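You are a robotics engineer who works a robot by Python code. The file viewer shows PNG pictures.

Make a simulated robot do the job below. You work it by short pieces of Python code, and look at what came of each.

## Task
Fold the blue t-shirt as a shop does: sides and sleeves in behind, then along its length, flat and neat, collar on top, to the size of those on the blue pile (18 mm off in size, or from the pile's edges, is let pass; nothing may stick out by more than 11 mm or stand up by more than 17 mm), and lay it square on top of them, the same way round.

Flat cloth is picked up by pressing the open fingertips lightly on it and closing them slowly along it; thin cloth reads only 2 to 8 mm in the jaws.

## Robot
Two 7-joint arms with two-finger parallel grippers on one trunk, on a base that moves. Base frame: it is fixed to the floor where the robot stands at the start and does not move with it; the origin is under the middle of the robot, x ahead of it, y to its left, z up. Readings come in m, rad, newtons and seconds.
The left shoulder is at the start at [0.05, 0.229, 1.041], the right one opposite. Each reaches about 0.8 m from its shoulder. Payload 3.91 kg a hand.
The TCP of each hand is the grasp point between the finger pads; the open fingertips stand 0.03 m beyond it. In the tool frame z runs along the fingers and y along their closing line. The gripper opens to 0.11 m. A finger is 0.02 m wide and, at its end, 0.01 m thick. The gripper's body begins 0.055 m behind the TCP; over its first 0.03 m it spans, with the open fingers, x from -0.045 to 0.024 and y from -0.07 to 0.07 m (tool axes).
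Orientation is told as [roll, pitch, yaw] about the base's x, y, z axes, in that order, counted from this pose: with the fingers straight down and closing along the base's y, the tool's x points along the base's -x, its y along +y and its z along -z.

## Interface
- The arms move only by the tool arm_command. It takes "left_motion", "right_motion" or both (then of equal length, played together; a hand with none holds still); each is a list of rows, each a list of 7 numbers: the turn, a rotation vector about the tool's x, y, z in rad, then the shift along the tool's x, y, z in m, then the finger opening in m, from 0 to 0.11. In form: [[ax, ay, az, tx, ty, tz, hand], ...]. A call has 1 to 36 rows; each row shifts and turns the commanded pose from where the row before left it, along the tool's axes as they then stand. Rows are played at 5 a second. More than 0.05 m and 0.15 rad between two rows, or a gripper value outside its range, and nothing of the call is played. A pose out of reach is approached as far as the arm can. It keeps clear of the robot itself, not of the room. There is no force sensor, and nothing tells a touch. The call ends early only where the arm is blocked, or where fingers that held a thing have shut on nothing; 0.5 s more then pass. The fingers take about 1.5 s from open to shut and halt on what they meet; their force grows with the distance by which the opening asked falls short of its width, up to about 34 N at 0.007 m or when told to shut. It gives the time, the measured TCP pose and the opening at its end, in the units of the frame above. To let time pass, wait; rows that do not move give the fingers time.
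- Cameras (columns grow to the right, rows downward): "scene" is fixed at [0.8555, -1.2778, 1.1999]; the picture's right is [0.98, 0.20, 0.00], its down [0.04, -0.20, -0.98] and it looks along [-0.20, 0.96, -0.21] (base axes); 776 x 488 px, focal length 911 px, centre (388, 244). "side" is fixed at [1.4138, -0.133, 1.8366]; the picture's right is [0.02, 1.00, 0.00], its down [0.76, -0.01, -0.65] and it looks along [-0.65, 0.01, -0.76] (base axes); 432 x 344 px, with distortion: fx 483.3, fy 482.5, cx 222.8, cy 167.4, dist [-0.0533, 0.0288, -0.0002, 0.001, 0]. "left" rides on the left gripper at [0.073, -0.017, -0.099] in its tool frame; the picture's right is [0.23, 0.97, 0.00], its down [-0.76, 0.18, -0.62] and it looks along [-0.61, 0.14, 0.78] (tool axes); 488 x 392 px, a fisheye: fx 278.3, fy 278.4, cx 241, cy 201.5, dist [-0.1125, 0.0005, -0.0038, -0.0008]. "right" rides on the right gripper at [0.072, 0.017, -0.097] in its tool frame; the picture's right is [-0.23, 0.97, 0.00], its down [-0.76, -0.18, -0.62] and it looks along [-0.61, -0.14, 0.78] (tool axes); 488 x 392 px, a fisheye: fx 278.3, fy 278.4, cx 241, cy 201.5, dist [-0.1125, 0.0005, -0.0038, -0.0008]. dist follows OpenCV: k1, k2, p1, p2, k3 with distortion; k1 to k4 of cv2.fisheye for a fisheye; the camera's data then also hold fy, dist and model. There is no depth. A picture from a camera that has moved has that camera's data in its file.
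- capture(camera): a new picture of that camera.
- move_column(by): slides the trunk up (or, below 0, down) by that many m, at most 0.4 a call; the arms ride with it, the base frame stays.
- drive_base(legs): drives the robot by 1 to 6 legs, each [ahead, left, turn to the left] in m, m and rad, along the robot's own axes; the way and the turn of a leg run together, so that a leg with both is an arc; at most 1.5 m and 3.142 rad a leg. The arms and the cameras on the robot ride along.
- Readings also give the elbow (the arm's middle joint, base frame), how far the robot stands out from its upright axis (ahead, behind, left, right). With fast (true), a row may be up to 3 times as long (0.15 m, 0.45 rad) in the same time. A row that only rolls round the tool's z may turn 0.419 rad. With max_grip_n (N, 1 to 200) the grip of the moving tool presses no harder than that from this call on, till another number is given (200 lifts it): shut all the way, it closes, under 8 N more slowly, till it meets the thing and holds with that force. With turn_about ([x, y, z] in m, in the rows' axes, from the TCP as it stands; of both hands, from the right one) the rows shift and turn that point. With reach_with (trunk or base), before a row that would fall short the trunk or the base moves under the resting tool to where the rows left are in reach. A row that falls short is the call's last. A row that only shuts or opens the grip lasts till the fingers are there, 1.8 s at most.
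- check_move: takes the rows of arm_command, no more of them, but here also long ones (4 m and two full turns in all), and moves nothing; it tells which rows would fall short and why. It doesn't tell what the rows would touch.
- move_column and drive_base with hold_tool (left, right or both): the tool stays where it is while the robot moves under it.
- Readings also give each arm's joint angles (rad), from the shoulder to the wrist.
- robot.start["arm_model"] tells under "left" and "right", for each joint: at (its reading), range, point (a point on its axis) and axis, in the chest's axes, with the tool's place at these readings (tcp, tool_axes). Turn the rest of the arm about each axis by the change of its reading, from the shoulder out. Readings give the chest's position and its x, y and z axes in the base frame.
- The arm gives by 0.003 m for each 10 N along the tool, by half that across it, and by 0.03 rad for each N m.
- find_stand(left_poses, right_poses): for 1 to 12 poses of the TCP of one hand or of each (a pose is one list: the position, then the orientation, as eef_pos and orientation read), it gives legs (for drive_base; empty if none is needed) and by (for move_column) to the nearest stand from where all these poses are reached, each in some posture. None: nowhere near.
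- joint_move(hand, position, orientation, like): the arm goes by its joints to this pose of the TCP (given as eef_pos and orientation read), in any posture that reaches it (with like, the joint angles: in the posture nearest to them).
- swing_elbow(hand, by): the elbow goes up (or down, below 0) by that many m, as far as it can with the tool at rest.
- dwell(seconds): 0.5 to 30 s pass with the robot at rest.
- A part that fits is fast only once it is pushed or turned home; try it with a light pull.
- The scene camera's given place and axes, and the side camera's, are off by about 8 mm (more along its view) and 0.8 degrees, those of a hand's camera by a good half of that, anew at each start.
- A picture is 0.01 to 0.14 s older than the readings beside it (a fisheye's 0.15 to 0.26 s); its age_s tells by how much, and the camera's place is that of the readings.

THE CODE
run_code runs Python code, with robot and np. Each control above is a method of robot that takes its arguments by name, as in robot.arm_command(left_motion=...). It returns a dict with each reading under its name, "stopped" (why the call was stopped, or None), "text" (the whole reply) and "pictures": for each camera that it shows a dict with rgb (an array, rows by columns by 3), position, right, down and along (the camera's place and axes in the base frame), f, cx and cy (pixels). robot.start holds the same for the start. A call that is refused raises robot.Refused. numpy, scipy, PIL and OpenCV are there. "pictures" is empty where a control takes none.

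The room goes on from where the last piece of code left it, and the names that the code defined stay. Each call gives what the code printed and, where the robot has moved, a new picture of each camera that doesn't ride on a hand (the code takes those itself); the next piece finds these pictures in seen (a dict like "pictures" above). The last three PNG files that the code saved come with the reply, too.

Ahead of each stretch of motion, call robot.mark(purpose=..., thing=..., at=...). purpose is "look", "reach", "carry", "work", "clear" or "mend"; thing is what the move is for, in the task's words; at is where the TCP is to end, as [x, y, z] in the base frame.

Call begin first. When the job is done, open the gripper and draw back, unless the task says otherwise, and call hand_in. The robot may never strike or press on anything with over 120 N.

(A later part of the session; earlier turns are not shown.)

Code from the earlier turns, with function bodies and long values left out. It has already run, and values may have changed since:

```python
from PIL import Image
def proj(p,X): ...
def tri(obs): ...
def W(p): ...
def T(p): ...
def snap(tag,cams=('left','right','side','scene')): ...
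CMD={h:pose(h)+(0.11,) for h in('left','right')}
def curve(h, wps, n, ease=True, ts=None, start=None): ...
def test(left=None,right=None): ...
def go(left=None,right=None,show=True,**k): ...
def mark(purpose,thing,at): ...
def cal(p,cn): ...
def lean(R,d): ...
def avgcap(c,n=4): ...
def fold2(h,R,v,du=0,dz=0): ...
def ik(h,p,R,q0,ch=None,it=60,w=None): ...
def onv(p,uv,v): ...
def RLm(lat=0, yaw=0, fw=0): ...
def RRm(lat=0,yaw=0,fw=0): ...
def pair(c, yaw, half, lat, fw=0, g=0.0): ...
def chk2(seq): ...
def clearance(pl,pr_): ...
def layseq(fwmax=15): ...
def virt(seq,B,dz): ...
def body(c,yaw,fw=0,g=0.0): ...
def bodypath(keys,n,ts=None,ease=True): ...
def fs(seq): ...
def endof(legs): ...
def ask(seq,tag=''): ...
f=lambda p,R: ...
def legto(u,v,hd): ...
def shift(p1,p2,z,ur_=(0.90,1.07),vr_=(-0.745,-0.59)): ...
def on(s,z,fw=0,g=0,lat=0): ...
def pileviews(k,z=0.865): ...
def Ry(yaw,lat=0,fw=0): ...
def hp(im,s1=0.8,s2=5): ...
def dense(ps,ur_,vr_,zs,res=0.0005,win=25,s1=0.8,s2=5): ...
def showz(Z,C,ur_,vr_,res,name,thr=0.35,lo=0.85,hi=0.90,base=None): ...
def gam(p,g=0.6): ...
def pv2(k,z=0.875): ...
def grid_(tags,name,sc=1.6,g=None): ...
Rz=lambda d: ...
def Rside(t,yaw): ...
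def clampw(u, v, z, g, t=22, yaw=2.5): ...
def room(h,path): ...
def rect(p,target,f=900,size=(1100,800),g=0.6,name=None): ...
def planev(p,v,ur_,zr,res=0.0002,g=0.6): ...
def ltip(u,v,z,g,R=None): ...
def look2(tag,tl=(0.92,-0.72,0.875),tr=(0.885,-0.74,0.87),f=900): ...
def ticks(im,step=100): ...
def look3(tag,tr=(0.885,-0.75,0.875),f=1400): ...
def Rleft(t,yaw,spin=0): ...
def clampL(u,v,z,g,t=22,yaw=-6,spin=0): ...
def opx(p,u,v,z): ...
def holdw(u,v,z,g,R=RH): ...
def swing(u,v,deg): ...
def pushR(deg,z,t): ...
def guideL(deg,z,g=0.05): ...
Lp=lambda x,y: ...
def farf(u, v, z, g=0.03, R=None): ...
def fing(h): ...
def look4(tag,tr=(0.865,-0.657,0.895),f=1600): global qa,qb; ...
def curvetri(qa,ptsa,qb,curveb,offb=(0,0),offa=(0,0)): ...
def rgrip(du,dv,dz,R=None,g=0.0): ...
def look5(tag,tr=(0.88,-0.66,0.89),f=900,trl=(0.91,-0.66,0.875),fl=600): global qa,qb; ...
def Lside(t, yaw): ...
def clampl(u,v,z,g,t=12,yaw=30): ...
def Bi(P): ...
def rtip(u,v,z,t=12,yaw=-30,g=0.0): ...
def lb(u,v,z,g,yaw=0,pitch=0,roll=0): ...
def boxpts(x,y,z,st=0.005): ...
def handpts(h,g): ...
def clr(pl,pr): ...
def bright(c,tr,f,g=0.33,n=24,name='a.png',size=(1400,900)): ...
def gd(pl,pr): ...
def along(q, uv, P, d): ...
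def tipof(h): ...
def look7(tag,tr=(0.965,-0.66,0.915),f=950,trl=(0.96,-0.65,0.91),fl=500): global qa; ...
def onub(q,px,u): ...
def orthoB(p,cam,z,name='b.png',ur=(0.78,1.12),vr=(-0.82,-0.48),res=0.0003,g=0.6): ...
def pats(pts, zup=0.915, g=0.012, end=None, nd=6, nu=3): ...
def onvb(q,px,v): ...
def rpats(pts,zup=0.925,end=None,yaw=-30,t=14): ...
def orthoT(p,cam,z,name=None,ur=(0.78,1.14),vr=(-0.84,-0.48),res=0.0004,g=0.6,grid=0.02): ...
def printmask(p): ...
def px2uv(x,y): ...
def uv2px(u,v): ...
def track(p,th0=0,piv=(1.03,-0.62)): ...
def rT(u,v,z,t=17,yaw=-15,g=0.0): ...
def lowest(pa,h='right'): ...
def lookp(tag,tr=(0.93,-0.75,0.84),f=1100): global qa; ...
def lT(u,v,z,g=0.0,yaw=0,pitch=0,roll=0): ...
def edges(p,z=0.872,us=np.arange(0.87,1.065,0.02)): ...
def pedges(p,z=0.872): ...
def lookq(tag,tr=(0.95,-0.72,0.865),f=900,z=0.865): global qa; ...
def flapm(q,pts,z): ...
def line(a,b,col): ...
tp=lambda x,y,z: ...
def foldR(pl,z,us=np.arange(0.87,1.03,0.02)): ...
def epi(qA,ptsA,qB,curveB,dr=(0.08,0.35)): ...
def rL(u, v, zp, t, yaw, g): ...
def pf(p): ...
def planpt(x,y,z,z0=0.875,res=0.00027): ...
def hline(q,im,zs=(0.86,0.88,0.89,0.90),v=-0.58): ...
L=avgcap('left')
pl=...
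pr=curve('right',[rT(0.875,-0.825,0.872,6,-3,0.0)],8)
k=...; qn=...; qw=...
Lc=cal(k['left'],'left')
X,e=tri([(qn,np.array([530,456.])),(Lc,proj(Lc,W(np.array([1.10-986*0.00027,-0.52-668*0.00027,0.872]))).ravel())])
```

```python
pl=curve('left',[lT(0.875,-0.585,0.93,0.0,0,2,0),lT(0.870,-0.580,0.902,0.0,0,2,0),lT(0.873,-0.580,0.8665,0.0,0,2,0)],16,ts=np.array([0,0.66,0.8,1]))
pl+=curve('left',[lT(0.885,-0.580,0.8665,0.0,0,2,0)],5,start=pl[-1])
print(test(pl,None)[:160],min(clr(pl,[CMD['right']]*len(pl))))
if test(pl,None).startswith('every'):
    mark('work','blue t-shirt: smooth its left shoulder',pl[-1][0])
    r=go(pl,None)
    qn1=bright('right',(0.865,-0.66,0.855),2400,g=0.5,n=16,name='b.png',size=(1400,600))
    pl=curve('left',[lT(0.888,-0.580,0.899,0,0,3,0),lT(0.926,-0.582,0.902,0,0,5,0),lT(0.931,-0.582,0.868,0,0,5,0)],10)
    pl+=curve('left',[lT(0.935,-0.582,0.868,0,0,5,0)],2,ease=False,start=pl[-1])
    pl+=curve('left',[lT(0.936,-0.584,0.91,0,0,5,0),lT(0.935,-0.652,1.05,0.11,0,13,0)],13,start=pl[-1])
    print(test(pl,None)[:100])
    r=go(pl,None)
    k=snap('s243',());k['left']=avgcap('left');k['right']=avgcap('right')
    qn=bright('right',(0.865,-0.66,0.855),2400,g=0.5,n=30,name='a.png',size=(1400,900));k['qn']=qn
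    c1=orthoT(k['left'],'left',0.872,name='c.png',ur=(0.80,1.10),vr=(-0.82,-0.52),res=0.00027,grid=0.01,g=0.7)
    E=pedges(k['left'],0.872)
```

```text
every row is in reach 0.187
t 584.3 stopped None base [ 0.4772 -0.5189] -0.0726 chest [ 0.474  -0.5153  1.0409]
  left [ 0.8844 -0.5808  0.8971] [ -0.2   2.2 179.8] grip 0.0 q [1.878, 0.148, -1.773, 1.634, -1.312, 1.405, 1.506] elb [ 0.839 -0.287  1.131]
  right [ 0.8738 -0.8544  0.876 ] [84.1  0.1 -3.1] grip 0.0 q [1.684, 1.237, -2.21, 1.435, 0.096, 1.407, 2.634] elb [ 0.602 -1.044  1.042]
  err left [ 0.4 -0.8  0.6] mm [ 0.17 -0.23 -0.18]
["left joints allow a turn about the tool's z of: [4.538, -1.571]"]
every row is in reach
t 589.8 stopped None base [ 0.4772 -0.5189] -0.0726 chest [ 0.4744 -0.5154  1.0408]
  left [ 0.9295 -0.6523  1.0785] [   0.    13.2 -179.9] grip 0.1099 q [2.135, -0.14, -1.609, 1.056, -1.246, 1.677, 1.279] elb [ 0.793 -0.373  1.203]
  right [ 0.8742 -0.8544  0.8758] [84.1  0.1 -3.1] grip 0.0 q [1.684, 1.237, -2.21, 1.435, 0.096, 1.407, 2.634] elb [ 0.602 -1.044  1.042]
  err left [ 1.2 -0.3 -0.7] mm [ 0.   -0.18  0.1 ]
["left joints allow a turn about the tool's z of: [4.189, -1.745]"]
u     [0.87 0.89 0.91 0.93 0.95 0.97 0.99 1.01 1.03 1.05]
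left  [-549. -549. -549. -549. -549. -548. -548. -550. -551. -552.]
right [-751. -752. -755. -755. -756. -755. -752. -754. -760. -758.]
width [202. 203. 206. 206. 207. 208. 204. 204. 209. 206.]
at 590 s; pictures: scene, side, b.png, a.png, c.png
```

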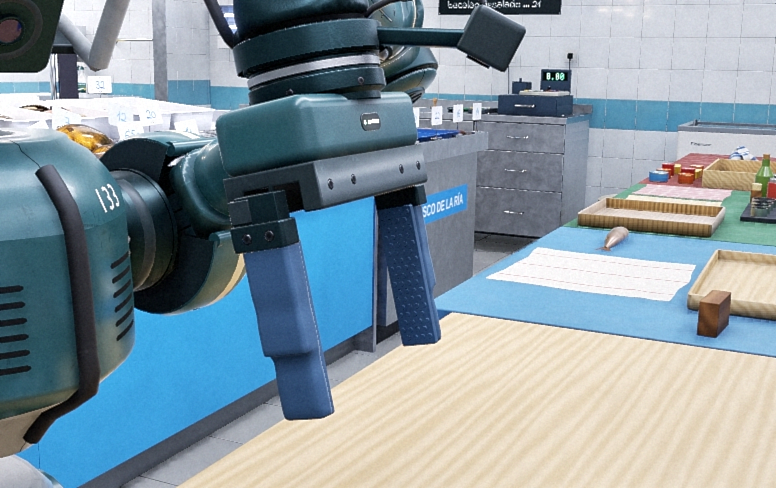

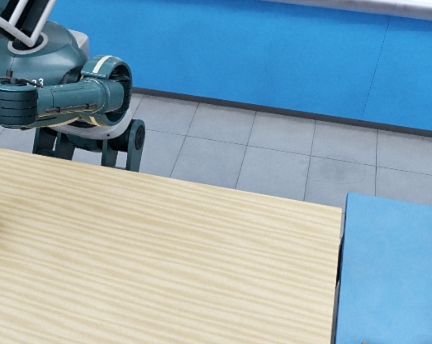

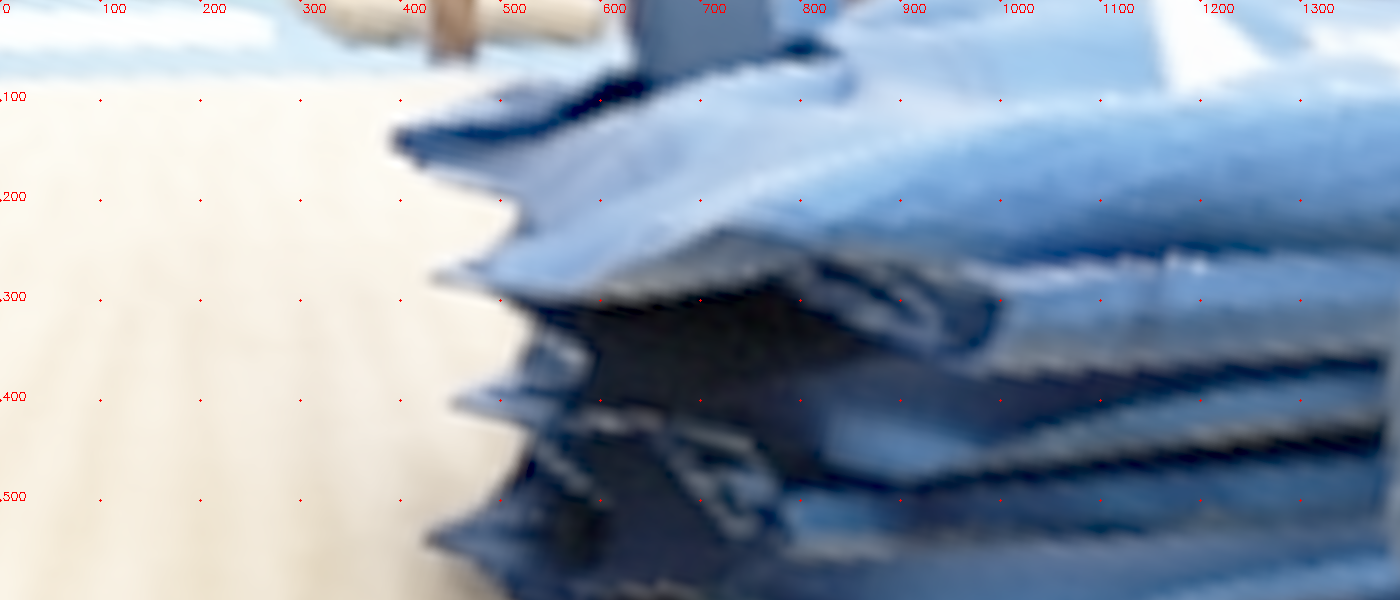

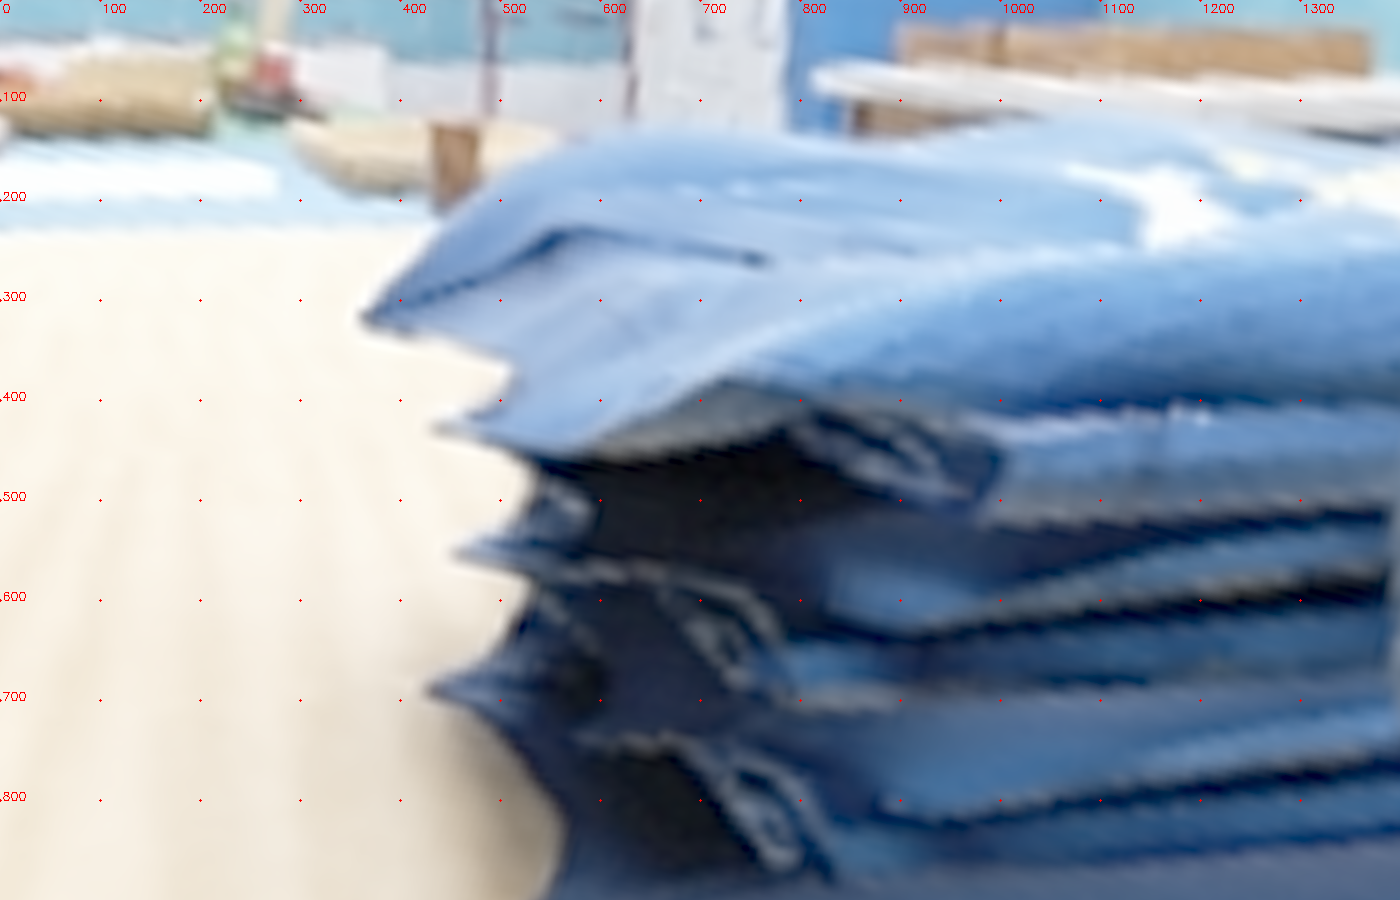

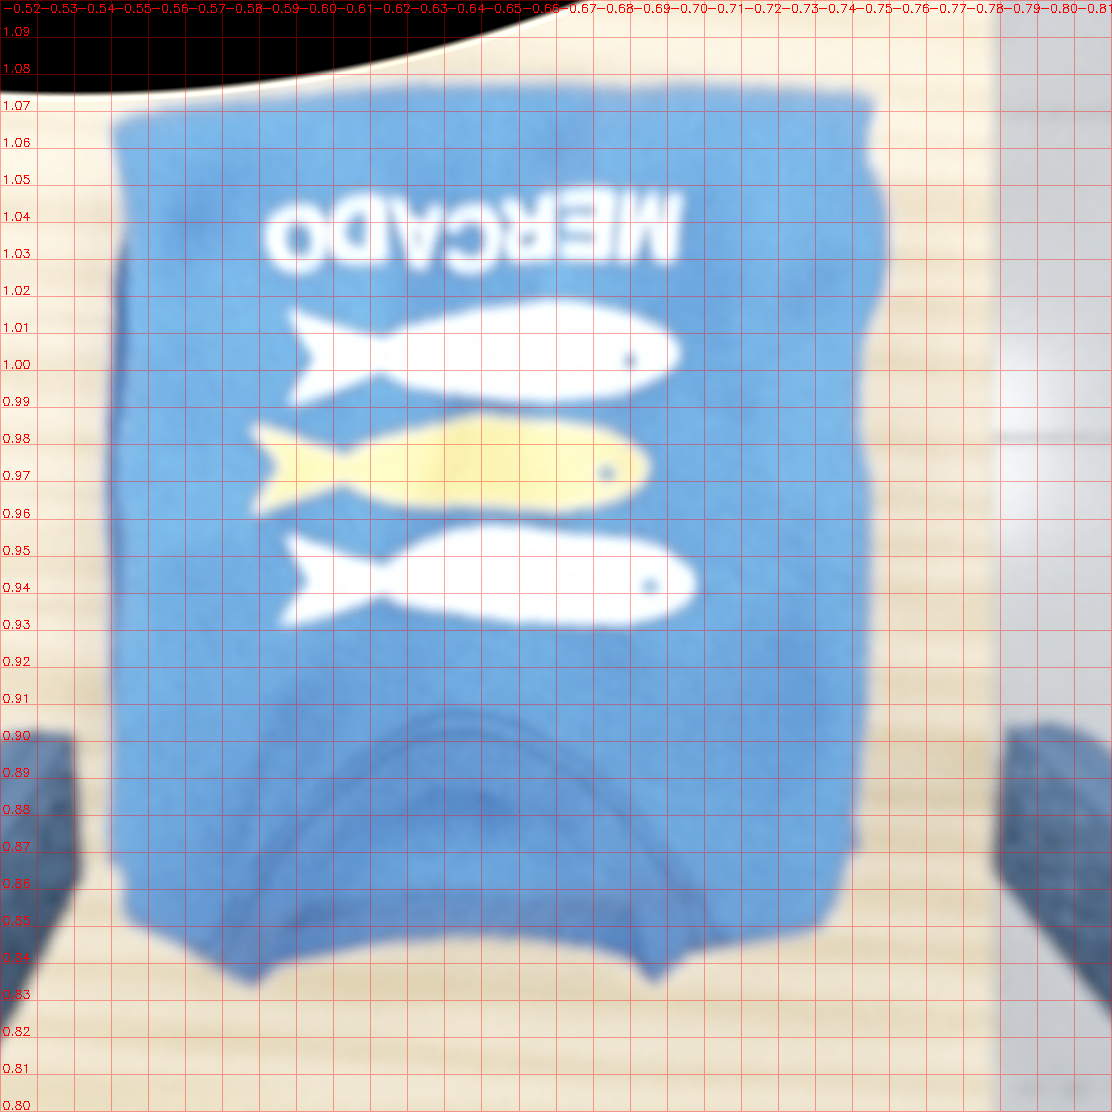

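```python
for nm,px,vs in [('my left tip',(360,319),(-0.587,)),('top box L tip',(433,429),(-0.589,)),('mid L',(455,553),(-0.586,)),('bottom L',(427,690),(-0.593,)),('L shoulder top',(680,128),(-0.57,)),('ridge',(1110,118),(-0.57,-0.59))]:
    print(nm,[onv(qn,px,v).round(4).ravel().tolist() for v in vs])
pl=curve('left',[lT(0.955,-0.556,1.01,0.11,0,12,0)],7)
pr=curve('right',[rT(0.90,-0.875,0.862,5,-8,0.06)],7)
print(test(pl,pr)[:100],lowest(pr))
mark('clear','blue t-shirt',pl[-1][0])
r=go(pl,pr)
k=snap('s244',());k['left']=avgcap('left');k['right']=avgcap('right')
qw=bright('right',(0.95,-0.68,0.88),1600,g=0.6,n=24,name='a.png',size=(1500,500));k['qw']=qw
Image.fromarray(hline(qw,qw['rgb'],zs=(0.89,0.90))).save('a.png')
c1=orthoT(k['left'],'left',0.864,name='c.png',ur=(0.82,1.09),vr=(-0.61,-0.52),res=0.00018,grid=0.01,g=0.9)
A=np.array(Image.open('c.png').convert('RGB'));Image.fromarray(np.rot90(A,-1)).save('c.png')
print(T(cal(k['left'],'left')['position']),T(qw['position']))
```

```text
my left tip [[0.8304, -0.587, 0.8642]]
top box L tip [[0.8409, -0.589, 0.8471]]
mid L [[0.8444, -0.586, 0.8268]]
bottom L [[0.8386, -0.593, 0.807]]
L shoulder top [[0.8847, -0.57, 0.8917]]
ridge [[0.9599, -0.57, 0.8926], [0.951, -0.59, 0.8934]]
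every row is in reach [0.859, 0.887, None, None, None, None, None]
t 591.6 stopped None base [ 0.4772 -0.5189] -0.0726 chest [ 0.4744 -0.5153  1.0412]
  left [ 0.9502 -0.5568  1.0388] [  -0.2   12.5 -179.9] grip 0.1099 q [2.089, 0.183, -1.676, 1.415, -1.278, 1.59, 1.292] elb [ 0.813 -0.275  1.192]
  right [ 0.8968 -0.9043  0.8658] [85.1  0.3 -7.8] grip 0.06 q [1.597, 1.187, -2.189, 1.203, 0.176, 1.524, 2.604] elb [ 0.616 -1.038  1.033]
  err left [ 1.4 -0.8 -0.5] mm [ 0.17 -0.49  0.14]
  err right [0.9 0.3 1.2] mm [0.12 0.27 0.23]
["left joints allow a turn about the tool's z of: [4.189, -1.745]", "right joints allow a turn about the tool's z of: [0.524, -5.934]"]
[ 0.99751563 -0.54388668  1.14994995] [ 0.80521737 -0.99412168  0.89670243]
at 592 s; pictures: scene, side, a.png, c.png
```

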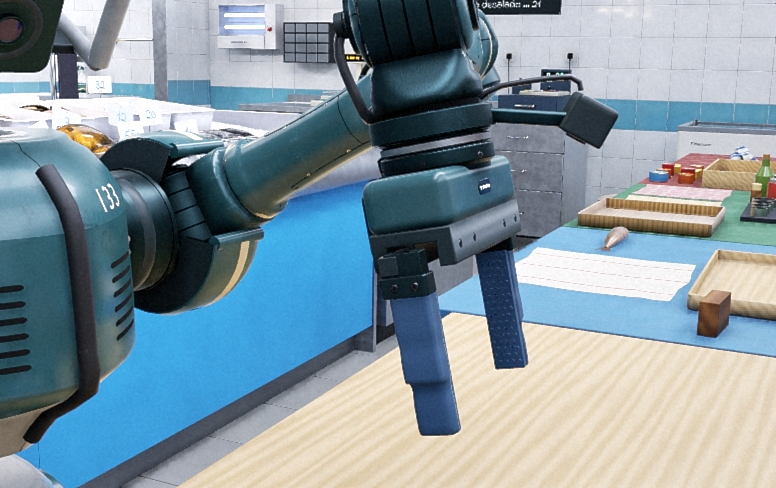

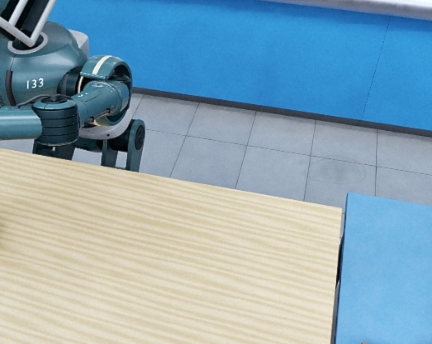

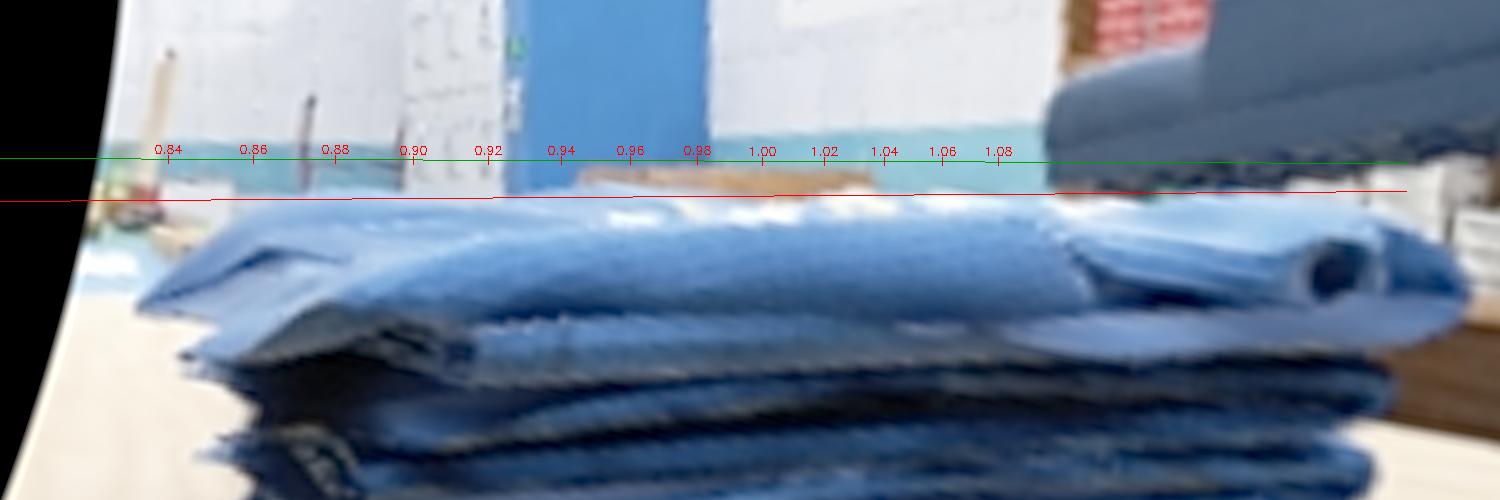

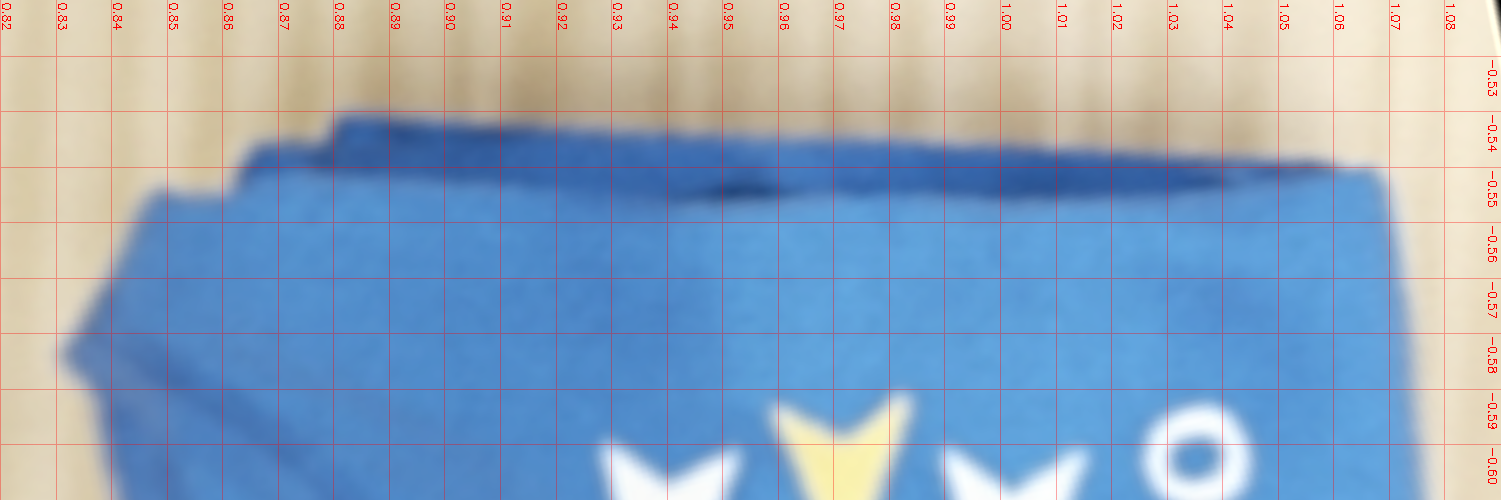

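```python
import inspect
pl=curve('left',[lT(0.88,-0.47,1.06,0.11,0,10,0)],8)
pr=curve('right',[rT(0.86,-0.90,0.94,8,-8,0.11)],8)
t=test(pl,pr);print(t);print(clr(pl,pr))
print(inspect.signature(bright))
if t.startswith('every'):
    mark('clear','blue t-shirt',pl[-1][0])
    r=go(pl,pr)
    from PIL import Image
    for c in('left','right'):
        im=robot.capture(camera=c)['pictures'][c]['rgb']
        a=(255*(np.asarray(im)/255.)**0.6).astype(np.uint8)
        Image.fromarray(a).resize((976,784),Image.LANCZOS).save(f'final_{c}.png')
```

```text
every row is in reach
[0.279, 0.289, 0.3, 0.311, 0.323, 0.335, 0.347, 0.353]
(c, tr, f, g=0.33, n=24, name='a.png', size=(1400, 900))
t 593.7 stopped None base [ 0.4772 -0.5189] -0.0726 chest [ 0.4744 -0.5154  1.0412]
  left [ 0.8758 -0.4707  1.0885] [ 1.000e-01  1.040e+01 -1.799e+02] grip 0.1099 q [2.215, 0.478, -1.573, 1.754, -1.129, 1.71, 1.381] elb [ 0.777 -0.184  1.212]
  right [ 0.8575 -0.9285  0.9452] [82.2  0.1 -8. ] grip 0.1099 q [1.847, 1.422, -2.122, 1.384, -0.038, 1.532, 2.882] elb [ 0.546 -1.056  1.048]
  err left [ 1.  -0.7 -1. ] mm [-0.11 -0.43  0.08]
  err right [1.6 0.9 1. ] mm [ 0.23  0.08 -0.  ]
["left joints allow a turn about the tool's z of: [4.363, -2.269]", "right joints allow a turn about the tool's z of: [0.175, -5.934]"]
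at 594 s; pictures: scene, side, final_left.png, final_right.png
```

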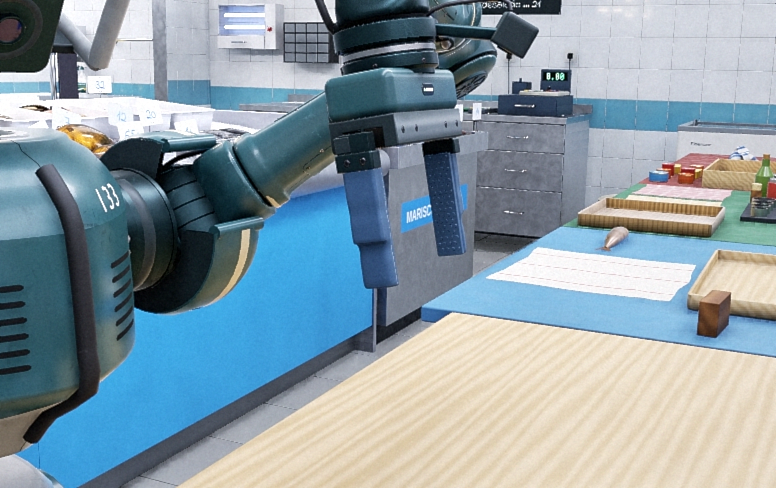

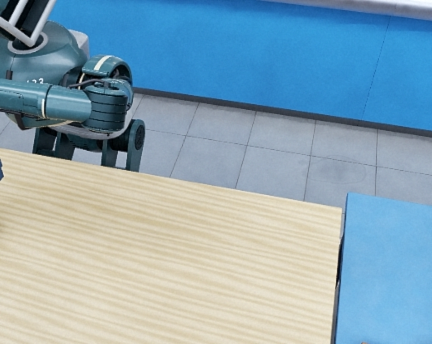

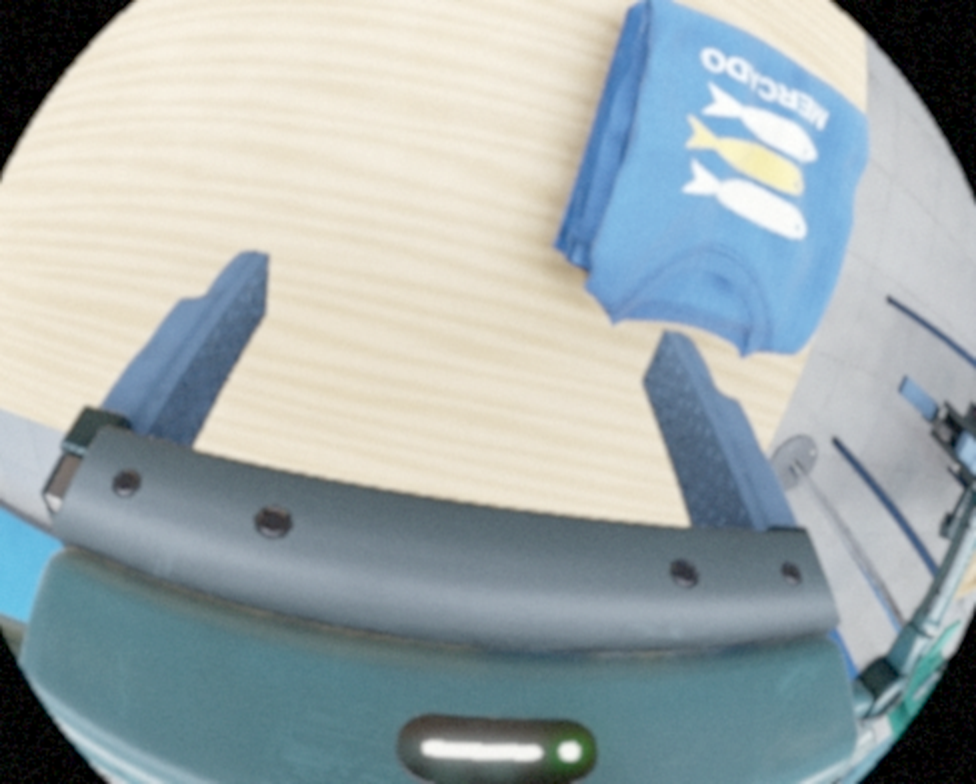

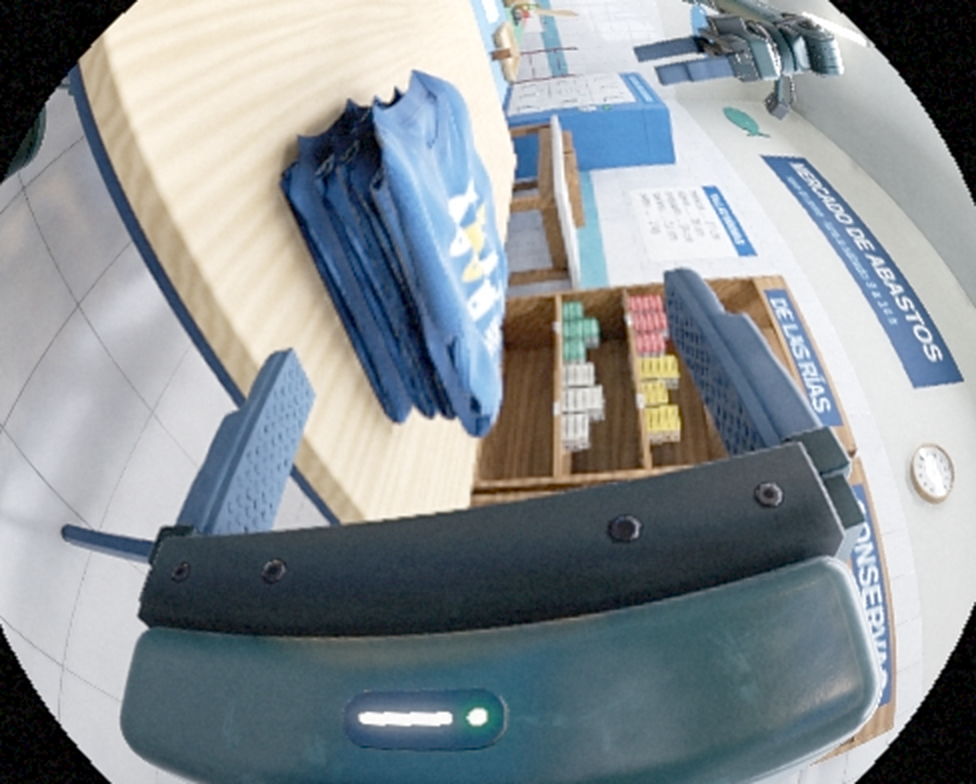

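Request:
hand_in()

```text
Handed in.
```

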